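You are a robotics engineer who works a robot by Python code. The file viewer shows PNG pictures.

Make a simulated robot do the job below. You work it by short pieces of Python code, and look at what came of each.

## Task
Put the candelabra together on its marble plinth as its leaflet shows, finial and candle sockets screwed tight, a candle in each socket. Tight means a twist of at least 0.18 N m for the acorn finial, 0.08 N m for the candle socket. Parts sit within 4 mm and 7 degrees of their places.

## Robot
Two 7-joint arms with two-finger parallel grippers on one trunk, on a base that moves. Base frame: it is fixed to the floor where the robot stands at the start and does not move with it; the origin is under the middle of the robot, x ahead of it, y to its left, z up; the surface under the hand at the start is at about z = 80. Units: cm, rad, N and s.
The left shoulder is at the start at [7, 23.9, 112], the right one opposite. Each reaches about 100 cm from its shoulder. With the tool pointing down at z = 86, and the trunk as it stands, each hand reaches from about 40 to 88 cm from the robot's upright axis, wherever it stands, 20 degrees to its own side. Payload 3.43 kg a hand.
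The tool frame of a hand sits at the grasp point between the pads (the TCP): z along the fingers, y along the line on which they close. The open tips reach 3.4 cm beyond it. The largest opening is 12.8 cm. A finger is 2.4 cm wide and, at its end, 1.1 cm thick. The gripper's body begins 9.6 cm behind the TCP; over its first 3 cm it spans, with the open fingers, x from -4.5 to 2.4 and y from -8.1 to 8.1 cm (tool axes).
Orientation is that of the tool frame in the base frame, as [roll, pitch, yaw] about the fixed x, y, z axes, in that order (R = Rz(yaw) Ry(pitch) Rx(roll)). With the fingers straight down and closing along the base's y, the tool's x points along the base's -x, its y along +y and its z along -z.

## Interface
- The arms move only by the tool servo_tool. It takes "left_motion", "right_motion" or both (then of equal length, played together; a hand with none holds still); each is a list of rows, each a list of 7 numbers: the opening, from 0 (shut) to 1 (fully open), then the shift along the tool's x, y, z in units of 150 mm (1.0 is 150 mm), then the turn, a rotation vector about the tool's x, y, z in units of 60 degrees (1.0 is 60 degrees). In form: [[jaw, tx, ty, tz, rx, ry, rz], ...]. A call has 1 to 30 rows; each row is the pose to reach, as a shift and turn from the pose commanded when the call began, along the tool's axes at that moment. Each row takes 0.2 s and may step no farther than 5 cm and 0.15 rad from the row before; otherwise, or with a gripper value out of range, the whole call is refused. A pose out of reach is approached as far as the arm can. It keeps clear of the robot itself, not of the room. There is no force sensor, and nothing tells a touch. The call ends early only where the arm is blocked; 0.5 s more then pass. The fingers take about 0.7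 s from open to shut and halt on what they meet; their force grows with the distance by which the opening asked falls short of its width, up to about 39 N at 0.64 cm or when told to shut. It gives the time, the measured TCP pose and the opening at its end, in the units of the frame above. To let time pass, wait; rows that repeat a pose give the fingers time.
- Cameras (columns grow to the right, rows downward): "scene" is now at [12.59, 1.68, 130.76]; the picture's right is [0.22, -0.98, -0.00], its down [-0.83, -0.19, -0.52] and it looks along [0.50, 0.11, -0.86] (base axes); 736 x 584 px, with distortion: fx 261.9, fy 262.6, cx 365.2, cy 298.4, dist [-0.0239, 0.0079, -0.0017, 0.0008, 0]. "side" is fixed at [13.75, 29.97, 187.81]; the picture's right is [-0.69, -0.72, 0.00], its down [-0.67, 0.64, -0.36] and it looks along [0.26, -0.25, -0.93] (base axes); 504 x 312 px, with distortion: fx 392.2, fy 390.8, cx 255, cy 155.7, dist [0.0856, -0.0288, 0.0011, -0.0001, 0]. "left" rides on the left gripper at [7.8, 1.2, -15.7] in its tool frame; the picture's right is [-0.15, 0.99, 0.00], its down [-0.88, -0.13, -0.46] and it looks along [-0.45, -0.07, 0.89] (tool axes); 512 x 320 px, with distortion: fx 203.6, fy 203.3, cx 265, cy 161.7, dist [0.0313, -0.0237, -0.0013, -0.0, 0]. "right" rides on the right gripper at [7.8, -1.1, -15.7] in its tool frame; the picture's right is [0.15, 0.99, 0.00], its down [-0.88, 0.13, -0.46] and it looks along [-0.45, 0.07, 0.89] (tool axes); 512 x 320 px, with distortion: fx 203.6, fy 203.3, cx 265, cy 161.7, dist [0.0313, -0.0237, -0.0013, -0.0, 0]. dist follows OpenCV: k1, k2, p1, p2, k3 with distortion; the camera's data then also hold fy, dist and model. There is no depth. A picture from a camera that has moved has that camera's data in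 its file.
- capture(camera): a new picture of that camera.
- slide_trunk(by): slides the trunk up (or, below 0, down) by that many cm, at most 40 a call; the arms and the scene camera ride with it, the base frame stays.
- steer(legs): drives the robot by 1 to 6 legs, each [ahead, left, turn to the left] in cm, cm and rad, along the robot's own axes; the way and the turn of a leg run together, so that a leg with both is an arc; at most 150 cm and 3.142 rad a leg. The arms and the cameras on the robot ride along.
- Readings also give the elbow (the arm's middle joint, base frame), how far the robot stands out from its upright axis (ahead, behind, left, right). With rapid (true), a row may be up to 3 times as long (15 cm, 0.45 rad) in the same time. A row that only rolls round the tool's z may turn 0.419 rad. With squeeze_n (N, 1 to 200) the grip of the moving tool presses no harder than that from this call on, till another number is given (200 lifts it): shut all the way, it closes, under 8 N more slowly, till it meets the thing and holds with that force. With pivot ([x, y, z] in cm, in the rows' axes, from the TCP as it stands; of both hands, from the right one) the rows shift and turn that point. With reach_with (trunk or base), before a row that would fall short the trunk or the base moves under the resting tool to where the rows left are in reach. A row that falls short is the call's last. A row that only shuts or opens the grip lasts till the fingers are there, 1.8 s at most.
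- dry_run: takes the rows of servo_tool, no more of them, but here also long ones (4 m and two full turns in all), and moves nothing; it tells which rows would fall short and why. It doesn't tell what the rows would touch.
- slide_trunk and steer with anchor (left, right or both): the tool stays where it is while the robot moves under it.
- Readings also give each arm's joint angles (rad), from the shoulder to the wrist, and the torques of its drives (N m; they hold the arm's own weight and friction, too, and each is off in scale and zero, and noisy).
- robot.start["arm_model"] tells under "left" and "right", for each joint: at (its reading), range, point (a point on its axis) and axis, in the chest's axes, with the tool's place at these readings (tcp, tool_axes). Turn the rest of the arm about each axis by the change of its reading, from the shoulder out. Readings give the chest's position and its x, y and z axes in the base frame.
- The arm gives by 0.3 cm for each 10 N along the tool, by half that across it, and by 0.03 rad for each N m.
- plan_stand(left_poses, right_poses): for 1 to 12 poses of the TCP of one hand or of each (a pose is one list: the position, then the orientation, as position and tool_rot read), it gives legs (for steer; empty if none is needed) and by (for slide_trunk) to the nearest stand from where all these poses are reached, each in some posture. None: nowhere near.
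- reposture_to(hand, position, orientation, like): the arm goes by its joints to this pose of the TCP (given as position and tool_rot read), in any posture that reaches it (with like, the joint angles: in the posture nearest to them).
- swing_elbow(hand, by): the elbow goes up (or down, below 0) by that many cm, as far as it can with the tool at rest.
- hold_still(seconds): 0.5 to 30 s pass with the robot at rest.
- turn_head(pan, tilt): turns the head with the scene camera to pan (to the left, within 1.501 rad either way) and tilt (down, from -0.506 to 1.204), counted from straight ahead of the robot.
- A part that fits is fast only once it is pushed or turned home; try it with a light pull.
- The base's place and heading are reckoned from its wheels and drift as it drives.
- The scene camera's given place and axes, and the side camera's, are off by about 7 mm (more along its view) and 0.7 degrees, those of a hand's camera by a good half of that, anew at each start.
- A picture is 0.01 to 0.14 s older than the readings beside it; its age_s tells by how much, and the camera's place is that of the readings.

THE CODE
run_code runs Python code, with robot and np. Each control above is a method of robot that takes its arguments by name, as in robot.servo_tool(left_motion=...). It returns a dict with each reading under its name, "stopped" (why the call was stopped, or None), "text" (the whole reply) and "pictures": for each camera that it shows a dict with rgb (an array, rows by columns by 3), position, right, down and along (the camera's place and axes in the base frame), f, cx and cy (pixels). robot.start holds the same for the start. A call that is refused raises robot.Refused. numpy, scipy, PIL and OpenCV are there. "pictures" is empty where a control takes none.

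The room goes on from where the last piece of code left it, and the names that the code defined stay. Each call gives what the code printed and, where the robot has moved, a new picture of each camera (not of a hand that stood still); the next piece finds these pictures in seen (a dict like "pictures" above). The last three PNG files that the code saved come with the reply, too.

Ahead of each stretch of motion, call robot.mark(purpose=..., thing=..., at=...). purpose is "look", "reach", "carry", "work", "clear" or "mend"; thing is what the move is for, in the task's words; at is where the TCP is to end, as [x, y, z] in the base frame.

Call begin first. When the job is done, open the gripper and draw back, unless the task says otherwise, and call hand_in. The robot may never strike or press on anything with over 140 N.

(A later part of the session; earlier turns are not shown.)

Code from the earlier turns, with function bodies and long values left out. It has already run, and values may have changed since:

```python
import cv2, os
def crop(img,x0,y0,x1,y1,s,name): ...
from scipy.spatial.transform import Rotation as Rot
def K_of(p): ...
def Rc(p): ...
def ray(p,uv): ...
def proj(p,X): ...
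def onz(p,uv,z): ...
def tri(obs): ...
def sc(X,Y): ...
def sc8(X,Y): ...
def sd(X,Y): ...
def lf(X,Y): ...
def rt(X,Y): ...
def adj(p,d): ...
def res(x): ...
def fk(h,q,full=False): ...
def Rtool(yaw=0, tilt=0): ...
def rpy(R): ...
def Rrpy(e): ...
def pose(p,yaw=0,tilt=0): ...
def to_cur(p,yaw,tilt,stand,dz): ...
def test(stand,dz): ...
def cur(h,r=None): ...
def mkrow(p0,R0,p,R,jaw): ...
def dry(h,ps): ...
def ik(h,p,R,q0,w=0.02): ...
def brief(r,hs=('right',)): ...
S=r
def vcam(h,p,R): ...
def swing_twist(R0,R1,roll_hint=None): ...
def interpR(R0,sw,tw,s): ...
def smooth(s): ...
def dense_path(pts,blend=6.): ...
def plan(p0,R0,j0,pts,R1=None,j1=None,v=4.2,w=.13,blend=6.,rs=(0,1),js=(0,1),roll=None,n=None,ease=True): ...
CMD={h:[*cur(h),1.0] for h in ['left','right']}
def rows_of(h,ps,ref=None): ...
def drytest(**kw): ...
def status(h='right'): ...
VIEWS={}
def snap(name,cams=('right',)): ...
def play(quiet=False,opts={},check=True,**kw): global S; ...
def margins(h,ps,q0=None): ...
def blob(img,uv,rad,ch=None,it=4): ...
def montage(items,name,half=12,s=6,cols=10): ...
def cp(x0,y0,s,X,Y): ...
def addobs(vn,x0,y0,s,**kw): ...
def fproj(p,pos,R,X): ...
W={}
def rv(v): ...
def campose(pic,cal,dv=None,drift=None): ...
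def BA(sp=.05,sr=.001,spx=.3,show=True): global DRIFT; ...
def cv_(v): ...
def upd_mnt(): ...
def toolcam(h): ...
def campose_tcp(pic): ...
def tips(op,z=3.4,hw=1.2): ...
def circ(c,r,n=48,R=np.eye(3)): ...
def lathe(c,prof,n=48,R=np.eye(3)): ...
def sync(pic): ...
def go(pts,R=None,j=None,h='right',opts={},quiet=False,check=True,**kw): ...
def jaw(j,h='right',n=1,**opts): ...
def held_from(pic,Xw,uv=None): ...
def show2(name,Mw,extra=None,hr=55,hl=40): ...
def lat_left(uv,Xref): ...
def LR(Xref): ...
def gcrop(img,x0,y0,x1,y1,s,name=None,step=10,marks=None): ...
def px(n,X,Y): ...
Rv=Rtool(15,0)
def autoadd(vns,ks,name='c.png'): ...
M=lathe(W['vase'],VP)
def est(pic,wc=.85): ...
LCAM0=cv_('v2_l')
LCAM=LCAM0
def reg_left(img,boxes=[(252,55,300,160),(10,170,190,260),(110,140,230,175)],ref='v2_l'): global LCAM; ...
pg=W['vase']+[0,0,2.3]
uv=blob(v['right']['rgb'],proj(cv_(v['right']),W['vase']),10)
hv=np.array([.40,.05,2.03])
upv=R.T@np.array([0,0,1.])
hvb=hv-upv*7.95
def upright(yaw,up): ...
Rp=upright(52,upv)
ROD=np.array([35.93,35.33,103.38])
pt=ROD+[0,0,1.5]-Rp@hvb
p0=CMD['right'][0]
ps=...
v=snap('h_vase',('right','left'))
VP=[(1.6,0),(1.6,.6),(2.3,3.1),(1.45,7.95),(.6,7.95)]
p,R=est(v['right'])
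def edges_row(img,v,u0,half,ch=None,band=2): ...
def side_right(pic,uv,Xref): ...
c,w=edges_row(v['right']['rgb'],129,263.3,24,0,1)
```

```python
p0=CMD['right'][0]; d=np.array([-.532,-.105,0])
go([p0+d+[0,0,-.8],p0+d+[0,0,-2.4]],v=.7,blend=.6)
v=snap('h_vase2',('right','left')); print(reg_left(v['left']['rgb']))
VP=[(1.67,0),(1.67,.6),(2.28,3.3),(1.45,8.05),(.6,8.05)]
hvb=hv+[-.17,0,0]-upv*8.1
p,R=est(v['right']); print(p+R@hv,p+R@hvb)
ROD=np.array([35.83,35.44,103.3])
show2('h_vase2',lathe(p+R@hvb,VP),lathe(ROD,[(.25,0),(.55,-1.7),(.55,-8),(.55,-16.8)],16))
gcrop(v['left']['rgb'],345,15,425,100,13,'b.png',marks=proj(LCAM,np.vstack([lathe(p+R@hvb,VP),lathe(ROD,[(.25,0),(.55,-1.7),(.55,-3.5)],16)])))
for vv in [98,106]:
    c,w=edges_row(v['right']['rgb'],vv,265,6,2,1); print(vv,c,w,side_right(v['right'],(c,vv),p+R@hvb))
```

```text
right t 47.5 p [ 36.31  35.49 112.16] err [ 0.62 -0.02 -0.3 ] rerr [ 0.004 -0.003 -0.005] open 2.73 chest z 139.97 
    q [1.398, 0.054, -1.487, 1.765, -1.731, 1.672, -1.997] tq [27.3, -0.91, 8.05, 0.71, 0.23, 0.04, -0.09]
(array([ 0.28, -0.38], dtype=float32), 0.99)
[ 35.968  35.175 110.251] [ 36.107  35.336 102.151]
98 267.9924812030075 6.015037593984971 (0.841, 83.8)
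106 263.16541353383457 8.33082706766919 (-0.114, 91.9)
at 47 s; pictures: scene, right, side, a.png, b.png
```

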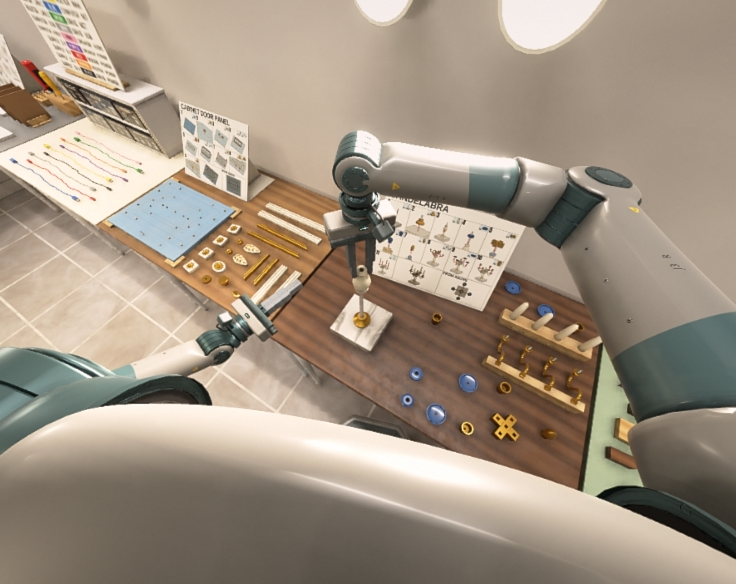

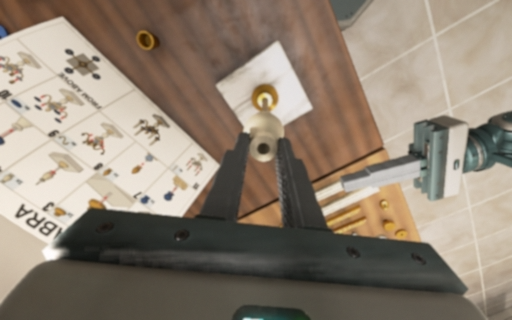

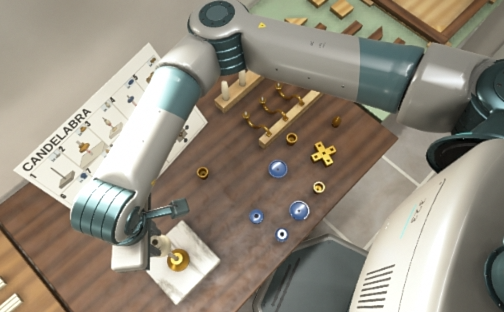

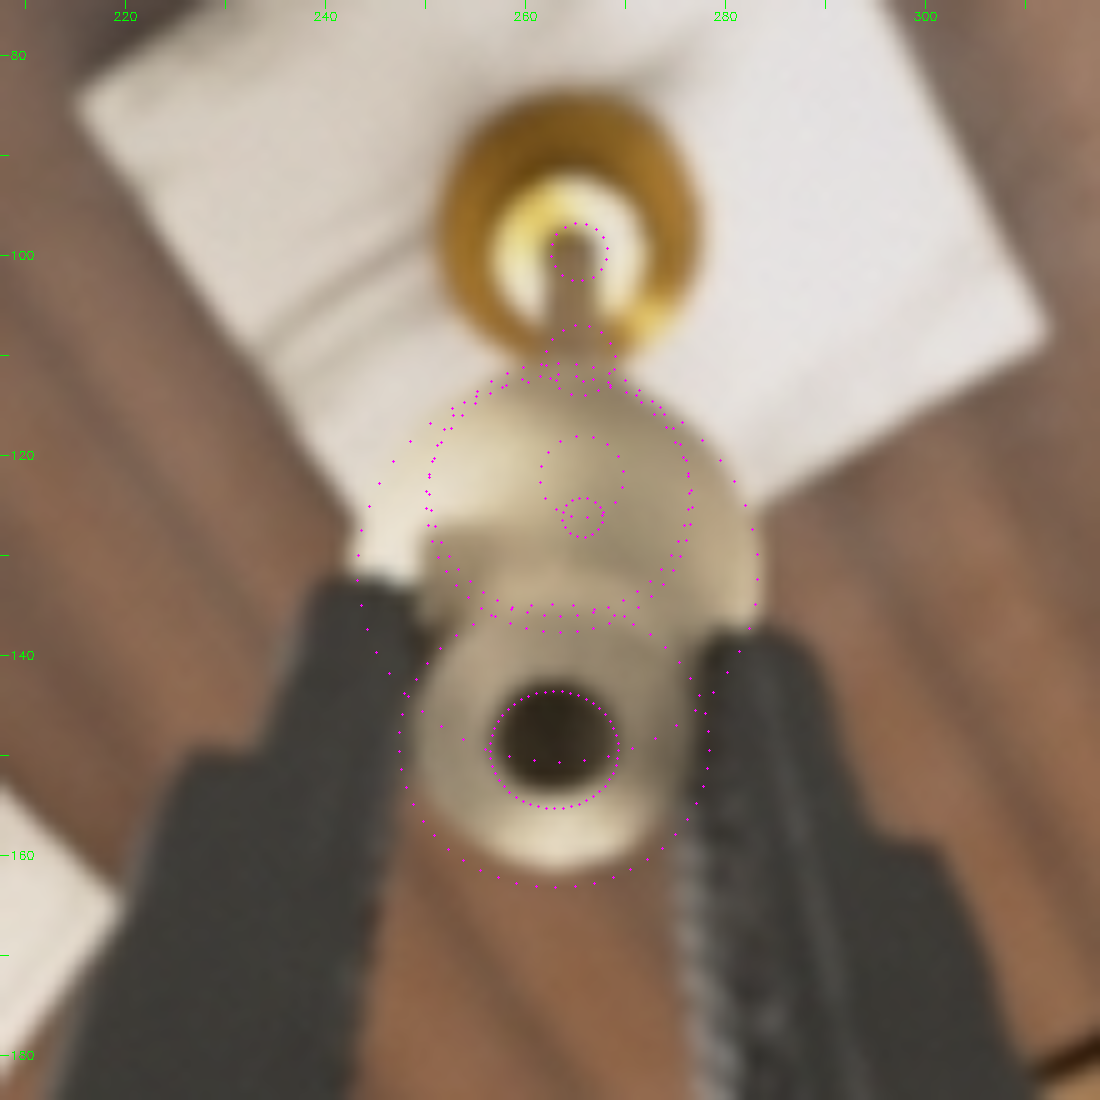

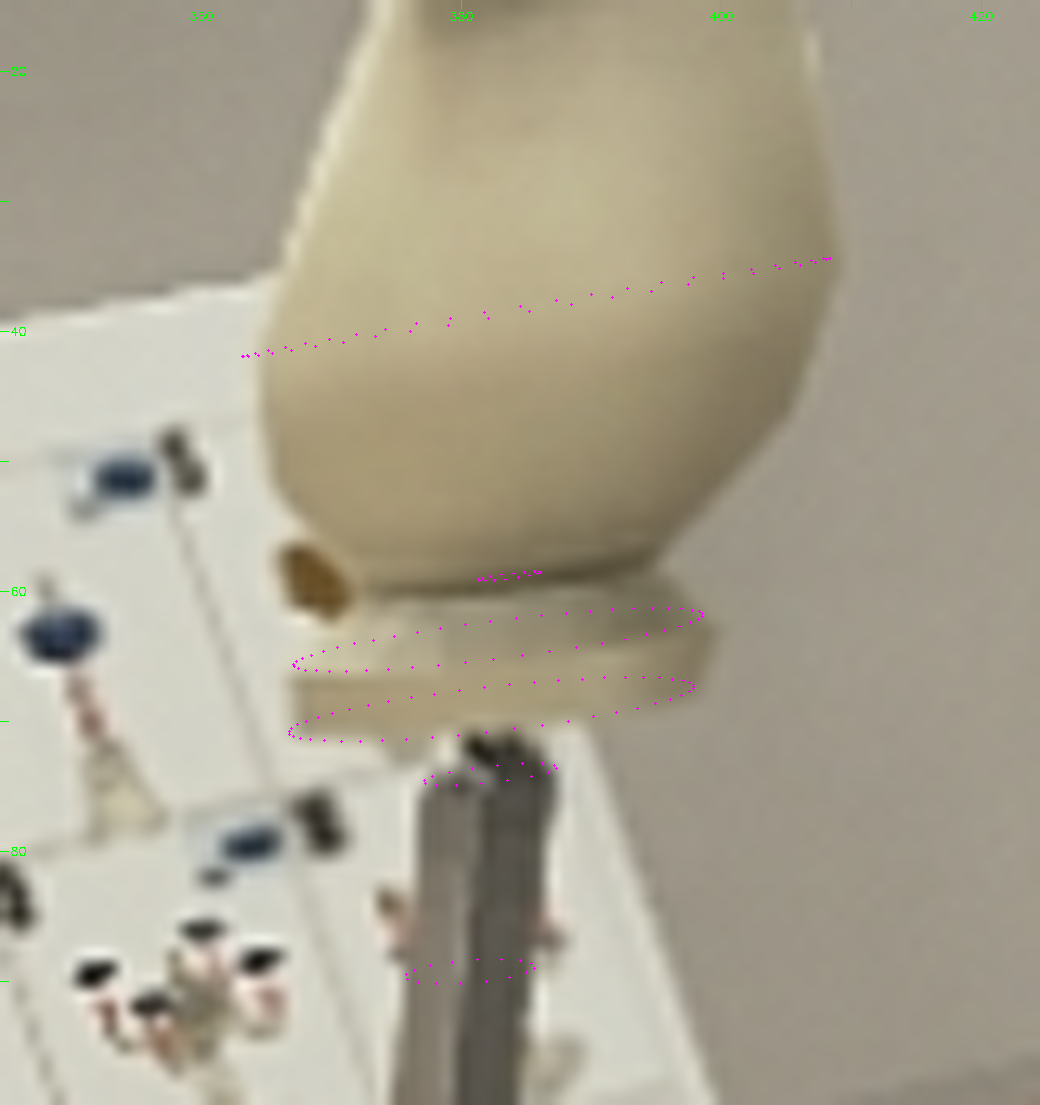

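```python
p0=CMD['right'][0]; d=np.array([-.2,.16,-.25])
go([p0+d],n=2)
v=snap('h_vase3',('right','left')); print(reg_left(v['left']['rgb']))
hvb=hv+[-.1,0,0]-upv*8.1
p,R=est(v['right']); print(p+R@hv,p+R@hvb)
show2('h_vase3',lathe(p+R@hvb,VP),lathe(ROD,[(.25,0),(.55,-1.7),(.55,-8),(.55,-16.8)],16),hr=40)
gcrop(v['left']['rgb'],345,15,425,100,13,'b.png',marks=proj(LCAM,np.vstack([lathe(p+R@hvb,VP),lathe(ROD,[(.25,0),(.55,-1.7),(.55,-3.5)],16)])))
```

```text
right t 48.2 p [ 35.99  35.64 111.94] err [ 0.5  -0.03 -0.27] rerr [ 0.002 -0.002 -0.004] open 2.73 chest z 139.97 
    q [1.396, 0.051, -1.491, 1.763, -1.735, 1.67, -1.995] tq [27.01, -2.0, 8.52, 1.46, 0.23, 0.03, -0.08]
(array([ 0.3 , -0.37], dtype=float32), 0.989)
[ 35.689  35.277 110.004] [ 35.781  35.38  101.904]
at 48 s; pictures: scene, side, a.png, b.png
```

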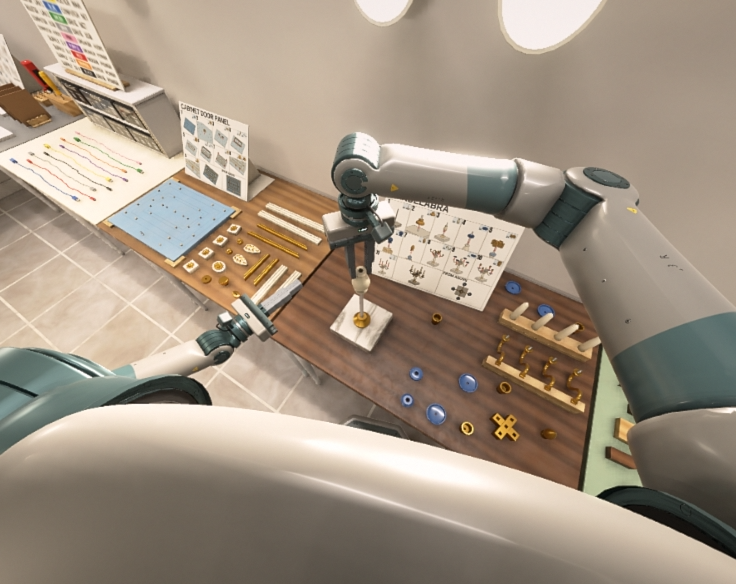

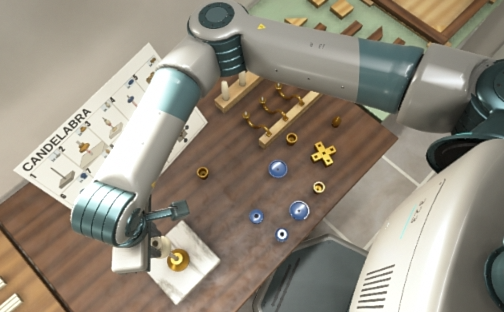

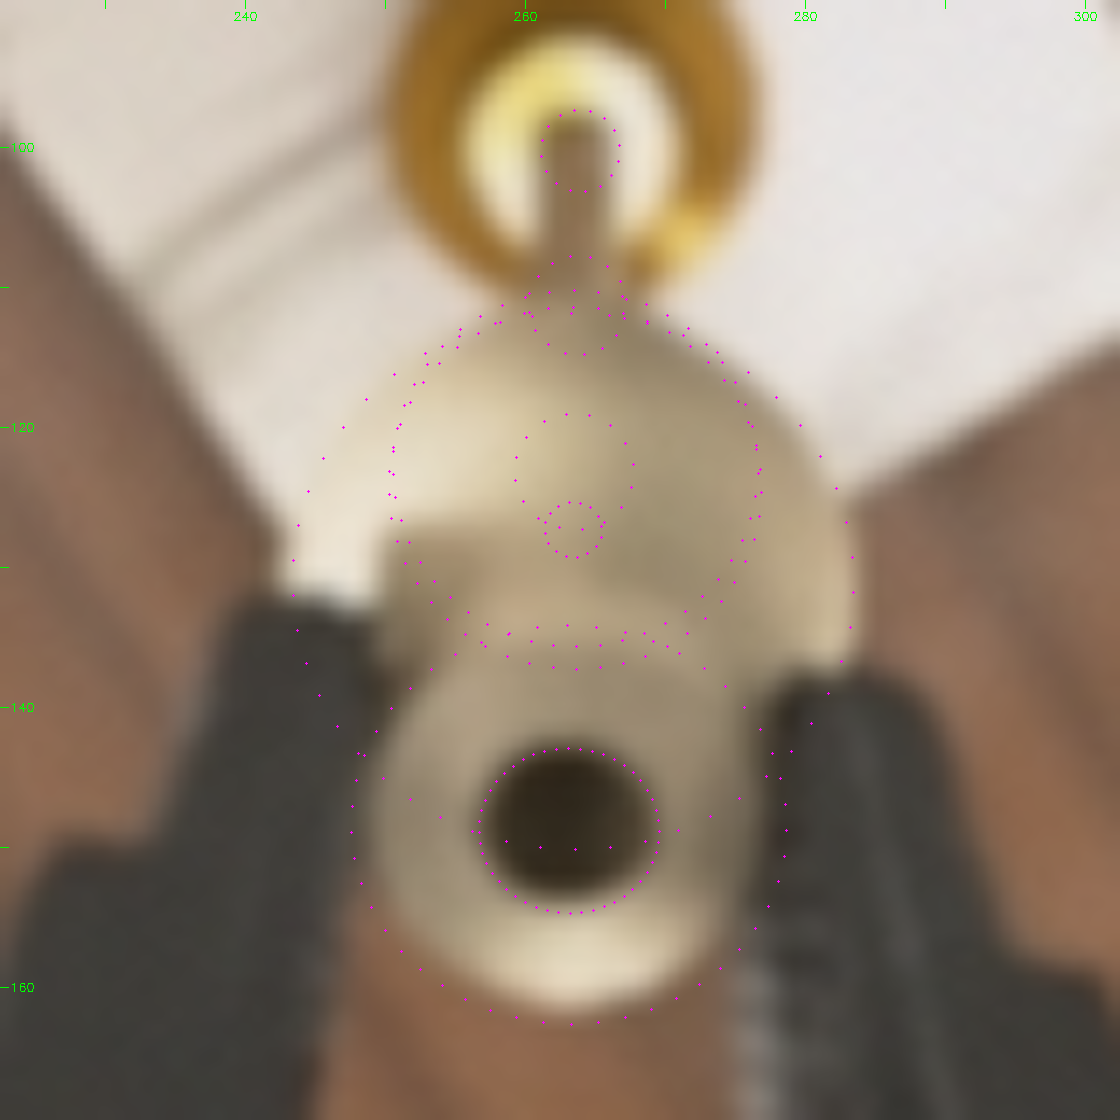

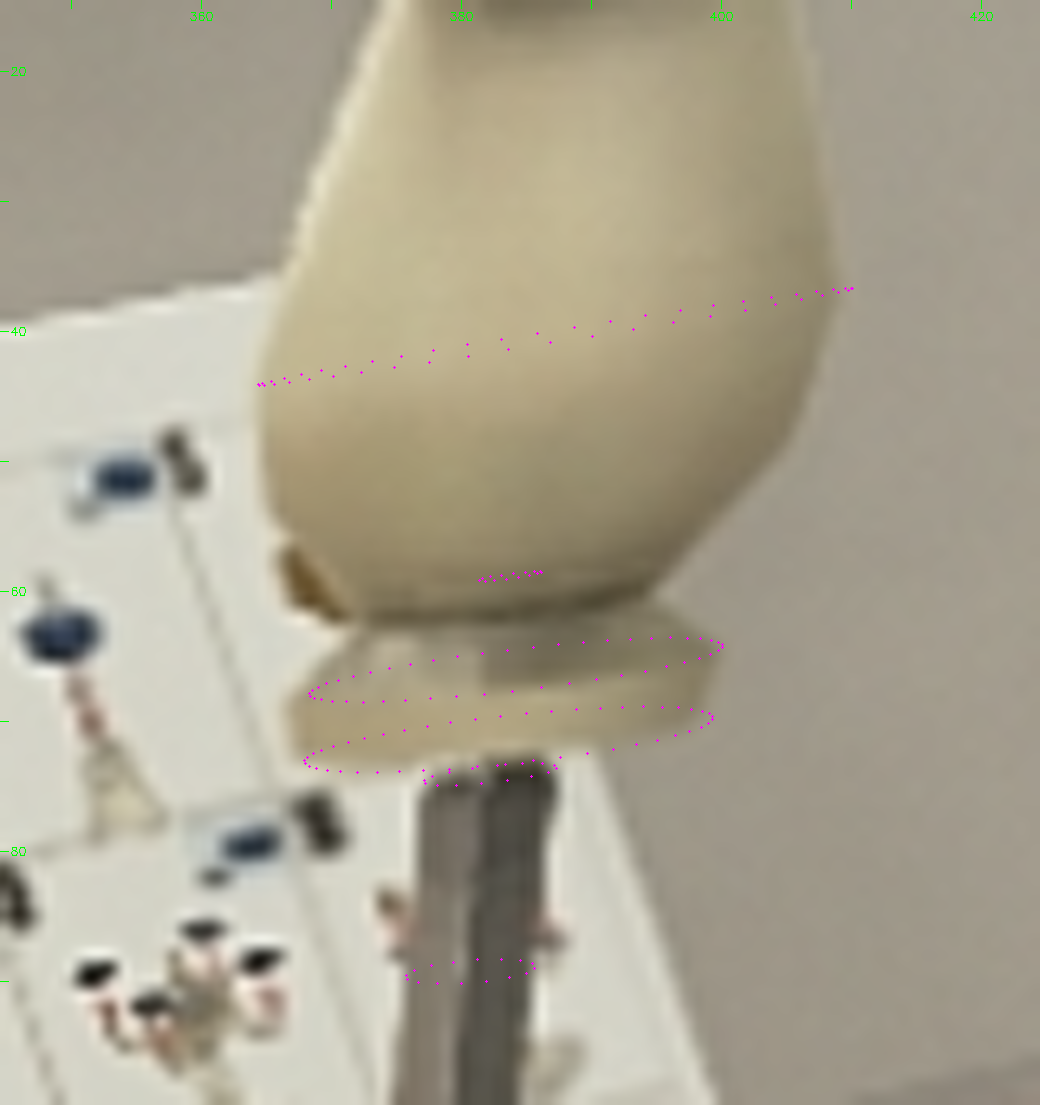

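```python
def tqs(): return np.array(S['right_joint torques'])
def force(tq,ref):
    "rough wrench at the TCP from the change of the drive torques"
    q=S['right_joint angles']; p,R,pts,axs=fk('right',q,True); CR=np.array(S['chest axes']).T
    J=np.cross(axs,(p-pts)/100); sg=np.array([.8,.8,.6,.6,.2,.12,.06])
    F=np.linalg.lstsq(J/sg[:,None],(np.array(tq)-ref)/sg,rcond=None)[0]
    return -(CR@F).round(1)
t0=tqs(); e0=cur('right')[0]-CMD['right'][0]
go([CMD['right'][0]+[0,0,-1.6]],v=.5)
e1=cur('right')[0]-CMD['right'][0]; print(force(tqs(),t0),e1-e0)
v=snap('h_vase4',('right','left'))
if e1[2]-e0[2]<.25:
    go([CMD['right'][0]+[0.03,0,-6.5]],v=1.5)
    v=snap('h_vase5',('right','left')); print(force(tqs(),t0))
print(reg_left(v['left']['rgb']))
p,R=est(v['right']); print(p+R@hv,p+R@hvb)
gcrop(v['left']['rgb'],320,30,440,200,6,'b.png',marks=proj(LCAM,np.vstack([lathe(p+R@hvb,VP),lathe(ROD,[(.25,0),(.55,-1.7),(.55,-12)],16)])))
```

```text
right t 49.6 p [ 35.9   35.72 110.53] err [ 0.41  0.05 -0.08] rerr [ 0.004 -0.003 -0.004] open 2.73 chest z 139.97 
    q [1.375, 0.052, -1.51, 1.759, -1.759, 1.653, -1.998] tq [27.52, -1.21, 8.07, 0.25, 0.31, -0.01, -0.1]
[-0.6 -0.3  0.8] [-0.09  0.08  0.19]
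right t 51.3 p [ 35.99  35.56 103.91] err [ 0.47 -0.11 -0.2 ] rerr [ 0.005 -0.005 -0.005] open 2.73 chest z 139.97 
    q [1.295, 0.052, -1.59, 1.717, -1.857, 1.576, -2.025] tq [25.32, -2.71, 6.98, 2.19, 0.87, 0.05, -0.08]
[2.4 1.3 2.5]
(array([ 0.34, -0.41], dtype=float32), 0.988)
[ 35.63   35.308 101.917] [35.759 35.42  93.818]
at 51 s; pictures: scene, right, side, b.png
```

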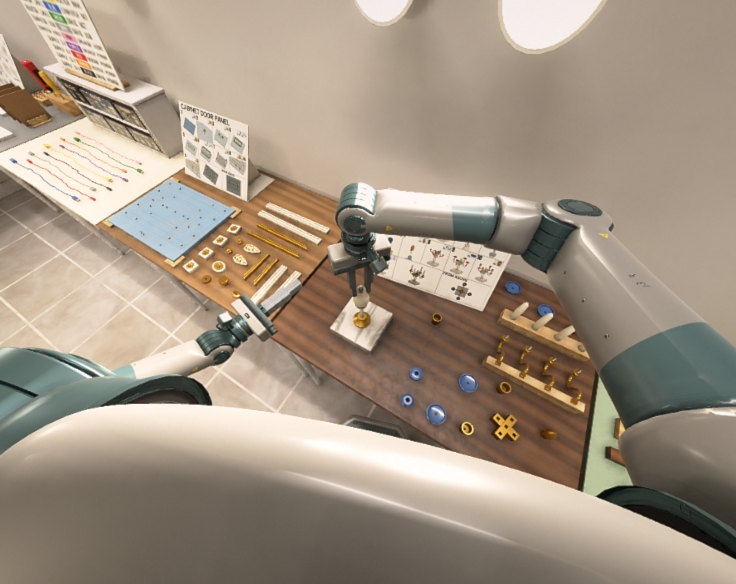

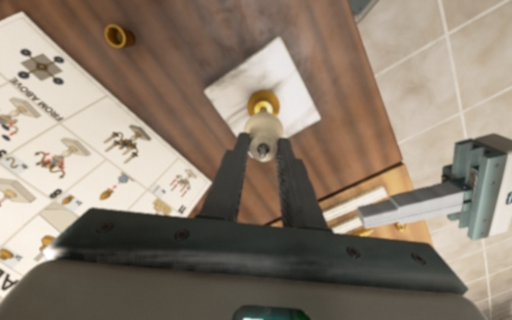

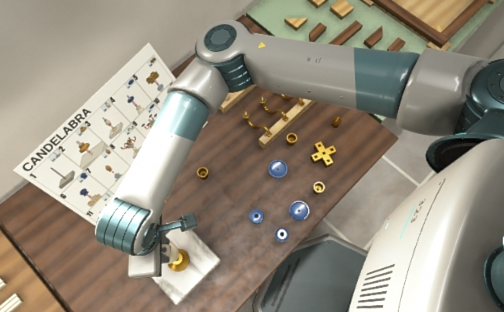

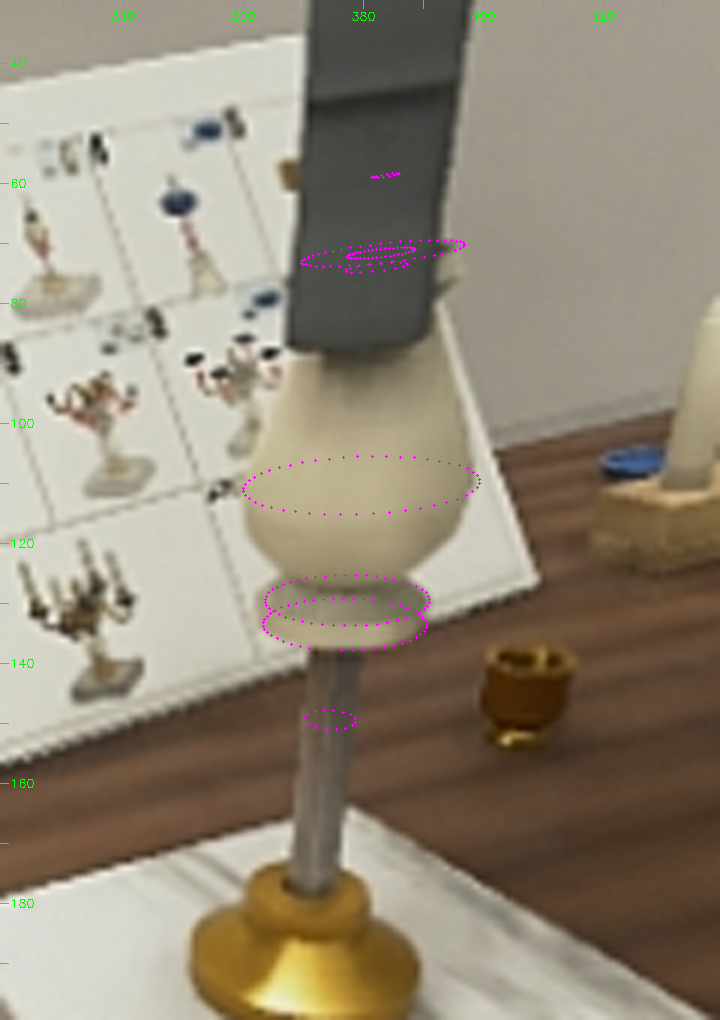

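```python
go([CMD['right'][0]+[0.1,0.05,-7.3]],v=1.4); print(force(tqs(),t0))
p0=CMD['right'][0]
robot.mark(purpose='clear',thing='cream vase',at=list(map(float,p0+[-3,-4,3])))
jaw(5.2/12.8,squeeze_n=15)
OFF=np.array([.3,-.05,-.15])   # reading minus my record of the commanded place
CMD['right'][0]=CMD['right'][0]+OFF; p0=CMD['right'][0]
Rb=Rtool(52,0); pb=np.r_[W['bead'][:2],83.65]
robot.mark(purpose='reach',thing='flat blue bead',at=list(map(float,pb)))
go([p0+[-3.4,-4.4,3.5],pb+[0,3,11],pb+[0,0,4.0]],Rb,5.8/12.8,blend=5)
v=snap('a_bead',('right','left')); print(reg_left(v['left']['rgb']))
q=cv_('a_bead_r'); print(est(v['right'])[0]-CMD['right'][0])
BP=[(1.95,-.75),(.6,0)]
gcrop(v['right']['rgb'],215,65,315,165,10,'a.png',marks=proj(q,lathe(W['bead'],BP)))
gcrop(v['left']['rgb'],320,45,440,215,6,'b.png',marks=proj(LCAM,np.vstack([lathe(ROD*[1,1,0]+[0,0,86.45],VP),lathe(ROD,[(.25,0),(.55,-1.7)],16)])))
```

```text
right t 53.3 p [35.95 35.64 96.7 ] err [ 0.33 -0.08 -0.11] rerr [ 0.004 -0.002 -0.007] open 2.73 chest z 139.97 
    q [1.206, 0.045, -1.669, 1.628, -1.948, 1.482, -2.073] tq [26.6, -4.18, 6.94, 2.24, 0.28, 0.1, -0.05]
[1.1 0.5 1.2]
right t 53.9 p [35.96 35.66 96.69] err [ 0.34 -0.06 -0.12] rerr [ 0.002 -0.001 -0.007] open 5.18 chest z 139.97 
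    q [1.208, 0.044, -1.669, 1.627, -1.946, 1.482, -2.073] tq [27.04, -2.76, 7.38, 2.82, 0.35, 0.14, -0.1]
right t 56.2 p [30.79 12.93 87.76] err [-0.05  0.06  0.11] rerr [-0.003 -0.    -0.005] open 5.68 chest z 140.14 
    q [1.03, 0.482, -1.868, 2.131, -2.279, 1.407, -1.908] tq [20.09, 1.36, 4.76, 4.03, 0.37, 0.05, -0.16]
(array([ 0.29, -0.42], dtype=float32), 0.99)
[0.006 0.129 0.133]
at 56 s; pictures: scene, right, left, side, a.png, b.png
```

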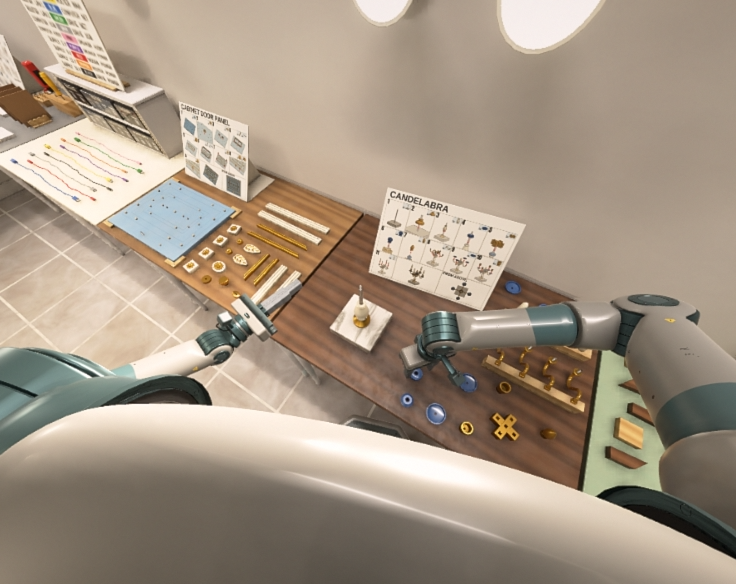

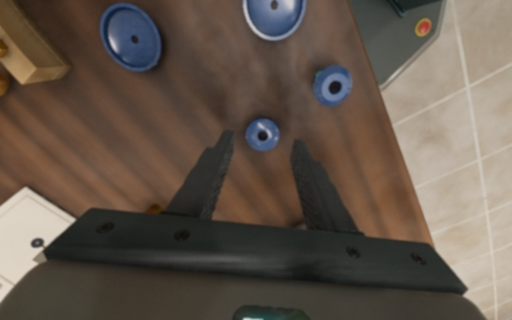

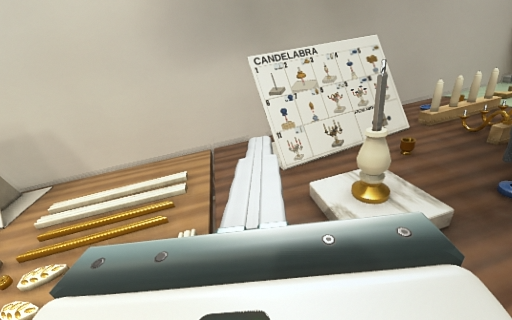

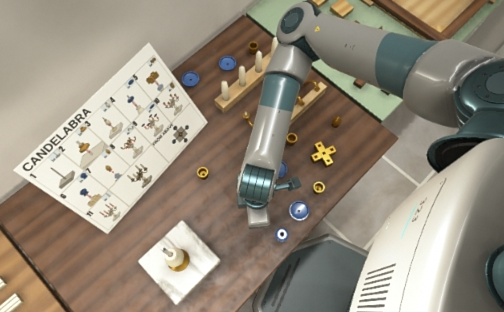

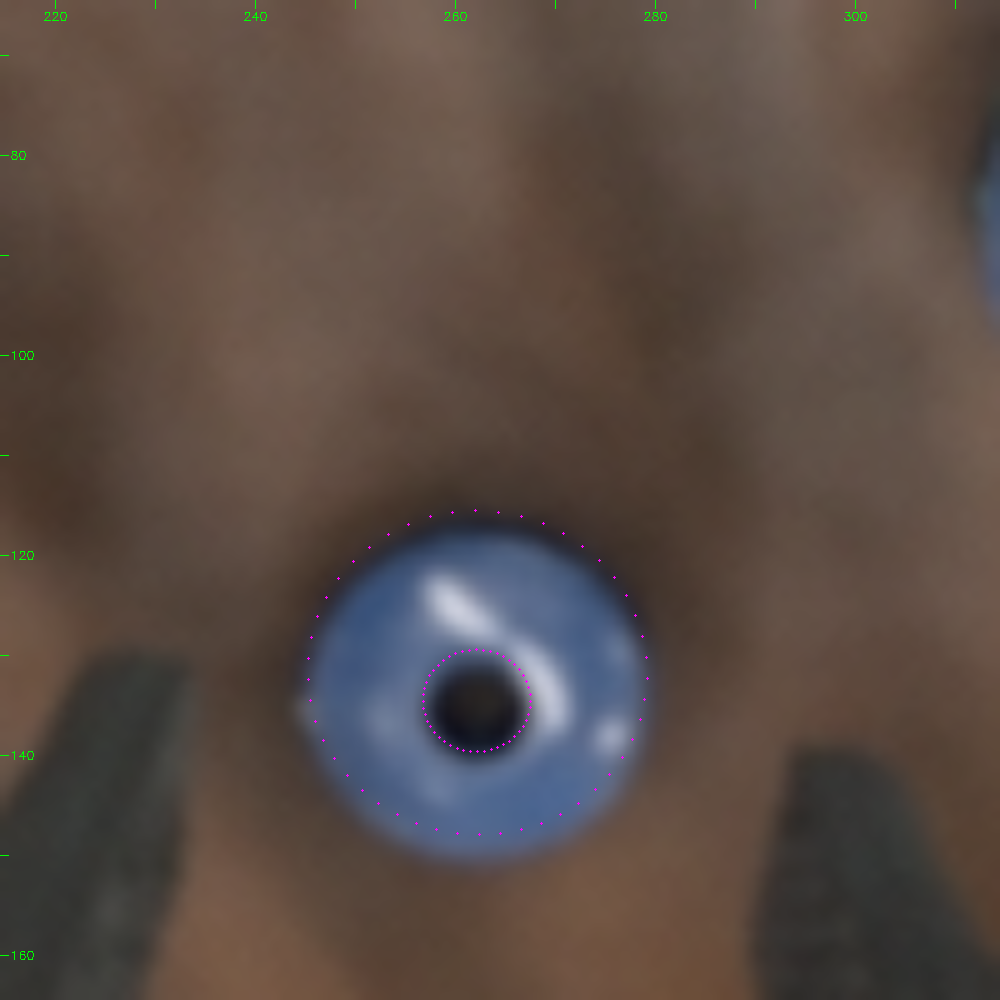

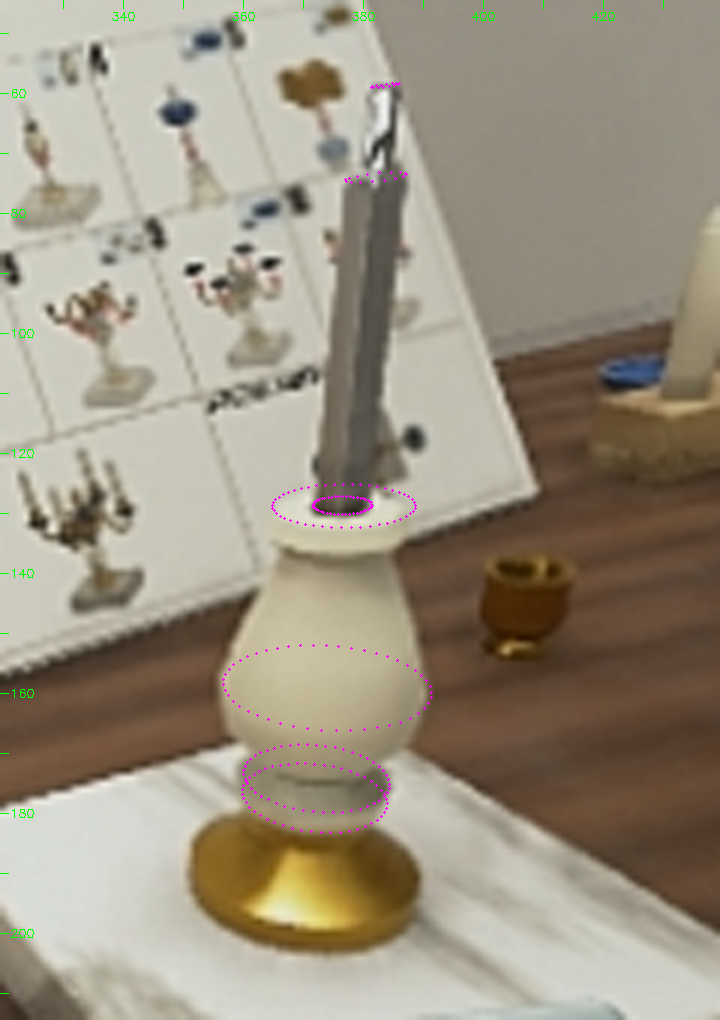

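```python
pg=np.r_[W['bead'][:2]+[.08,.1],83.7]
go([pg-[0,.1,.05]],v=1.8,j=5.2/12.8)
jaw(0,squeeze_n=12)
v=snap('g_bead',('right',)); p,R=est(v['right']); print(p)
uv=blob(v['right']['rgb'],proj(cv_(v['right']),W['bead']),9,2); print(uv)
hd=held_from(v['right'],W['bead'],uv); upd=R.T@np.array([0,0,1.]); hdb=hd-upd*1.55
gcrop(v['right']['rgb'],225,110,305,190,12,'c.png',marks=proj(toolcam('right'),lathe(hd,[(1.95,.6),(.6,0)])))
Rp=upright(52,upd); pt=ROD+[0,0,1.2]-Rp@hdb
robot.mark(purpose='carry',thing='flat blue bead',at=list(map(float,ROD*[1,1,0]+[0,0,94.45]-Rp@hdb)))
p0=CMD['right'][0]
go([p0+[0,1,12],pt+[-.8,-8,2.5],pt+[0,0,2],pt],Rp,blend=6,v=4)
v=snap('h_bead',('right','left')); print(reg_left(v['left']['rgb']))
p,R=est(v['right']); print(p+R@hd,p+R@hdb, p-CMD['right'][0])
BP=[(1.95,.75),(.6,1.55),(1.2,0)]
RM=lathe(ROD,[(.25,0),(.55,-1.7),(.55,-8.85),(1.4,-8.85)],24)
def look2(name,M,T,hr=45,box=(345,15,425,100)):
    q=cv_(name+'_r'); m=np.vstack([M,T]); uv=proj(q,M); cc=(uv.min(0)+uv.max(0))/2
    gcrop(VIEWS[name+'_r']['rgb'],cc[0]-hr,cc[1]-hr-15,cc[0]+hr,cc[1]+hr-15,int(520/hr),'a.png',marks=proj(q,m))
    gcrop(VIEWS[name+'_l']['rgb'],*box,int(1060/(box[2]-box[0])),'b.png',marks=proj(LCAM,m))
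look2('h_bead',lathe(p+R@hdb,BP),RM)
```

```text
right t 57.6 p [30.89 12.89 83.71] err [-0.03  0.02  0.06] rerr [ 0.002 -0.006 -0.005] open 5.22 chest z 140.14 
    q [0.979, 0.471, -1.897, 2.04, -2.339, 1.347, -1.937] tq [20.16, 1.32, 4.88, 4.98, 0.27, 0.05, -0.18]
right t 59.0 p [30.91 12.87 83.69] err [-0.01  0.    0.04] rerr [-0.    -0.002 -0.005] open 3.87 chest z 140.14 
    q [0.979, 0.473, -1.895, 2.039, -2.334, 1.342, -1.943] tq [20.88, 0.72, 5.18, 4.18, 0.46, 0.11, -0.03]
[30.935 12.91  83.723]
[262.628 149.433]
held [0.088 0.054 2.237] -> [0.129 0.013 2.237]
right t 62.2 p [ 36.16  35.44 108.27] err [ 0.24 -0.1  -0.02] rerr [ 0.001  0.001 -0.005] open 3.87 chest z 140.09 
    q [1.379, 0.056, -1.571, 1.747, -1.765, 1.593, -2.002] tq [27.01, -1.17, 8.35, 1.23, 0.28, 0.1, -0.09]
(array([ 0.18, -0.33], dtype=float32), 0.992)
[ 36.055  35.24  106.008] [ 36.053  35.241 104.458] [ 0.228 -0.203 -0.042]
at 62 s; pictures: scene, right, side, c.png, a.png, b.png
```

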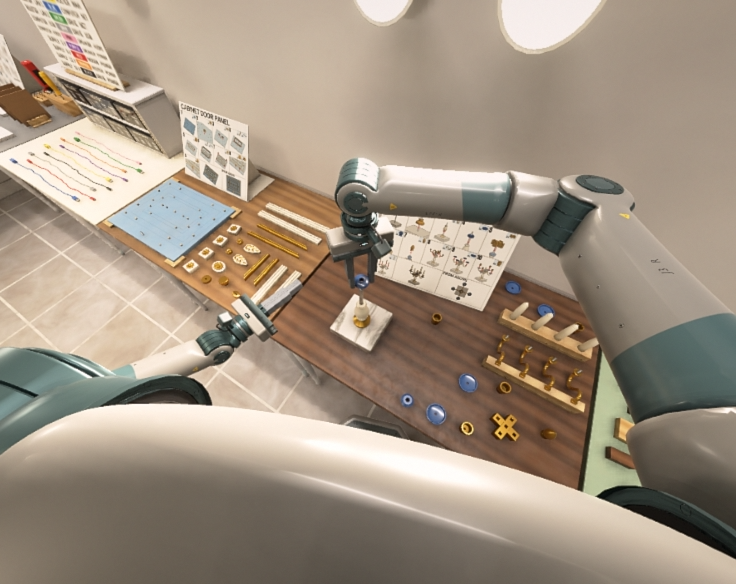

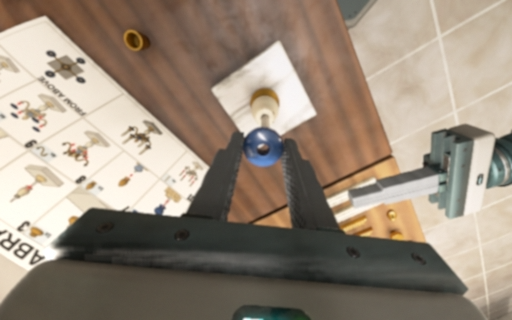

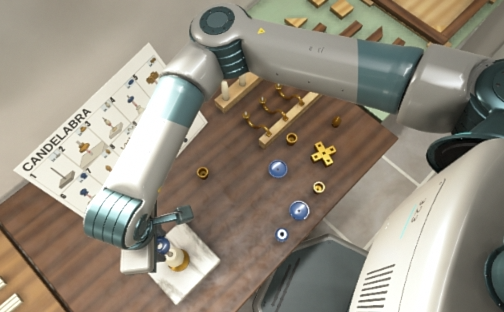

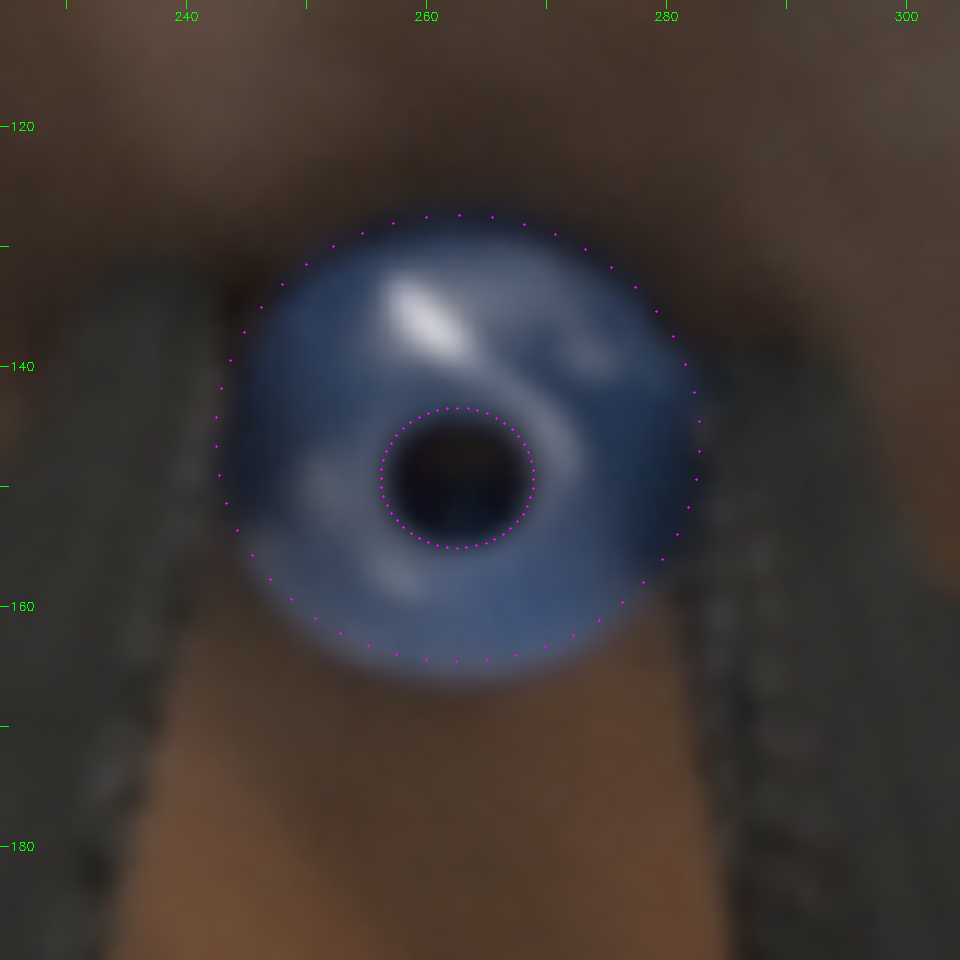

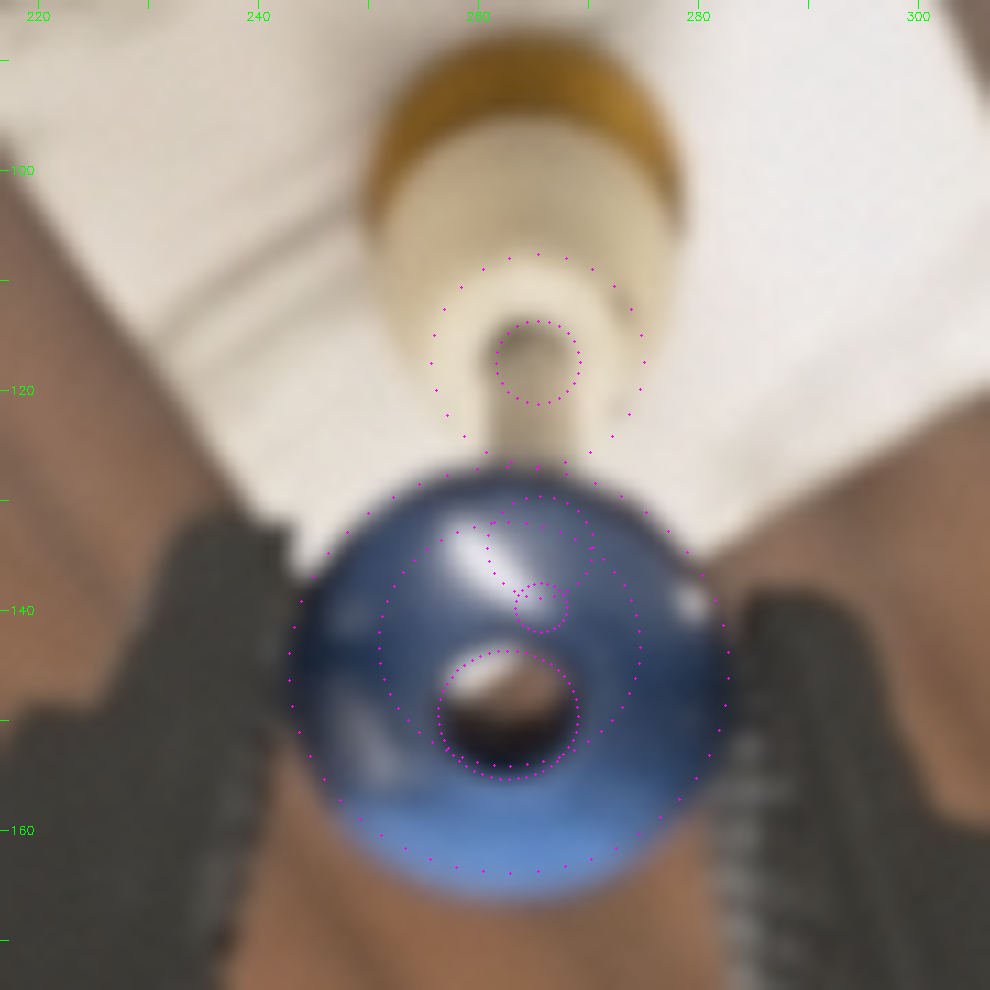

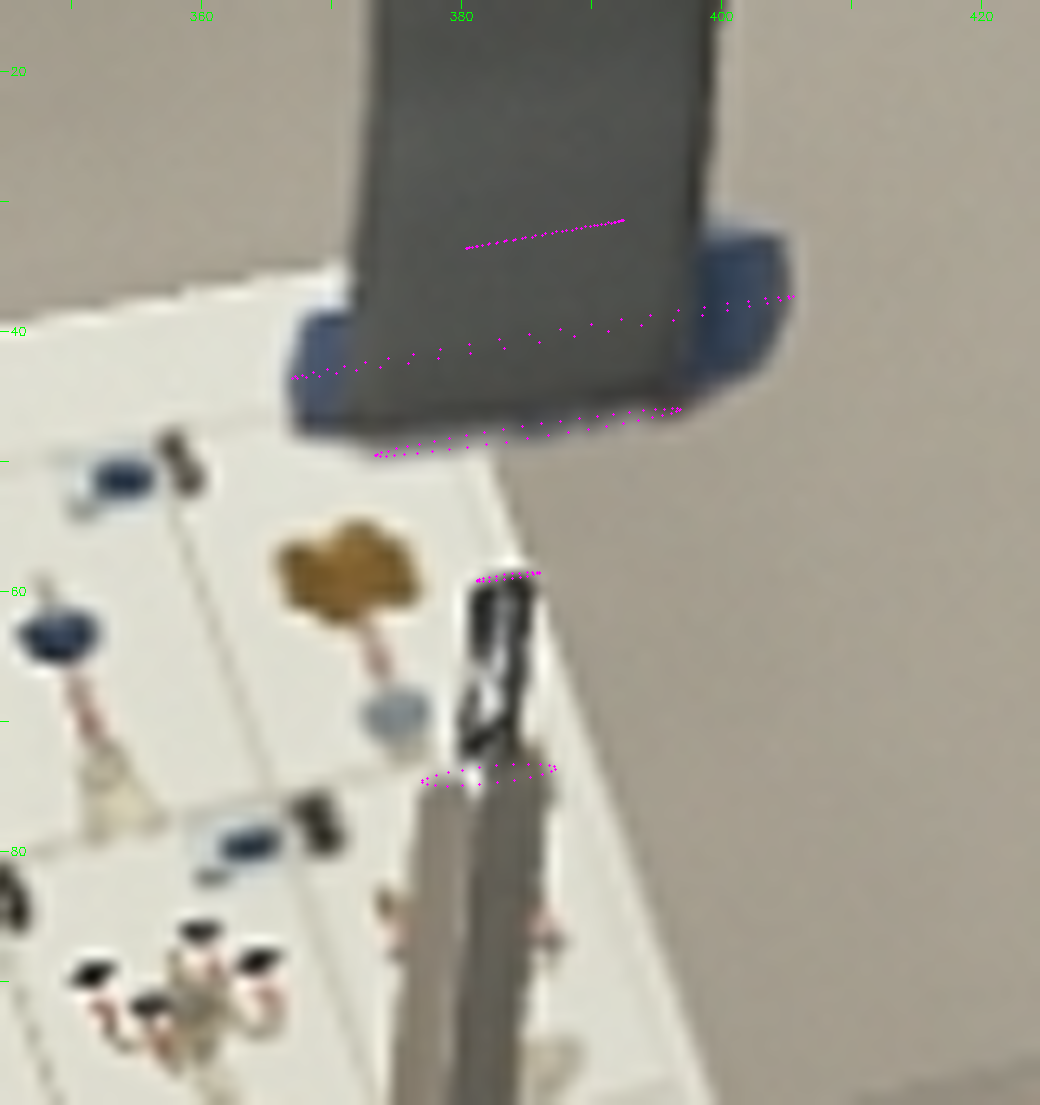

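```python
ROD=np.array([35.9,35.42,103.3]); RM=lathe(ROD,[(.25,0),(.55,-1.7),(.55,-8.85),(1.4,-8.85)],24)
p0=CMD['right'][0]; d=np.array([-.17,.17,0])
go([p0+d+[0,0,-.8],p0+d+[0,0,-2.4]],v=.8,blend=.6)
v=snap('h_bead2',('right','left')); print(reg_left(v['left']['rgb']))
p,R=est(v['right']); print(p+R@hd,p+R@hdb)
look2('h_bead2',lathe(p+R@hdb,BP),RM)
```

```text
right t 63.8 p [ 35.92  35.78 105.97] err [0.17 0.07 0.08] rerr [ 0.002 -0.    -0.005] open 3.87 chest z 140.09 
    q [1.349, 0.047, -1.599, 1.726, -1.798, 1.567, -2.011] tq [27.16, -1.73, 8.13, 1.25, 0.25, 0.13, -0.1]
(array([ 0.26, -0.36], dtype=float32), 0.99)
[ 35.831  35.677 103.82 ] [ 35.832  35.68  102.27 ]
at 64 s; pictures: scene, right, side, a.png, b.png
```

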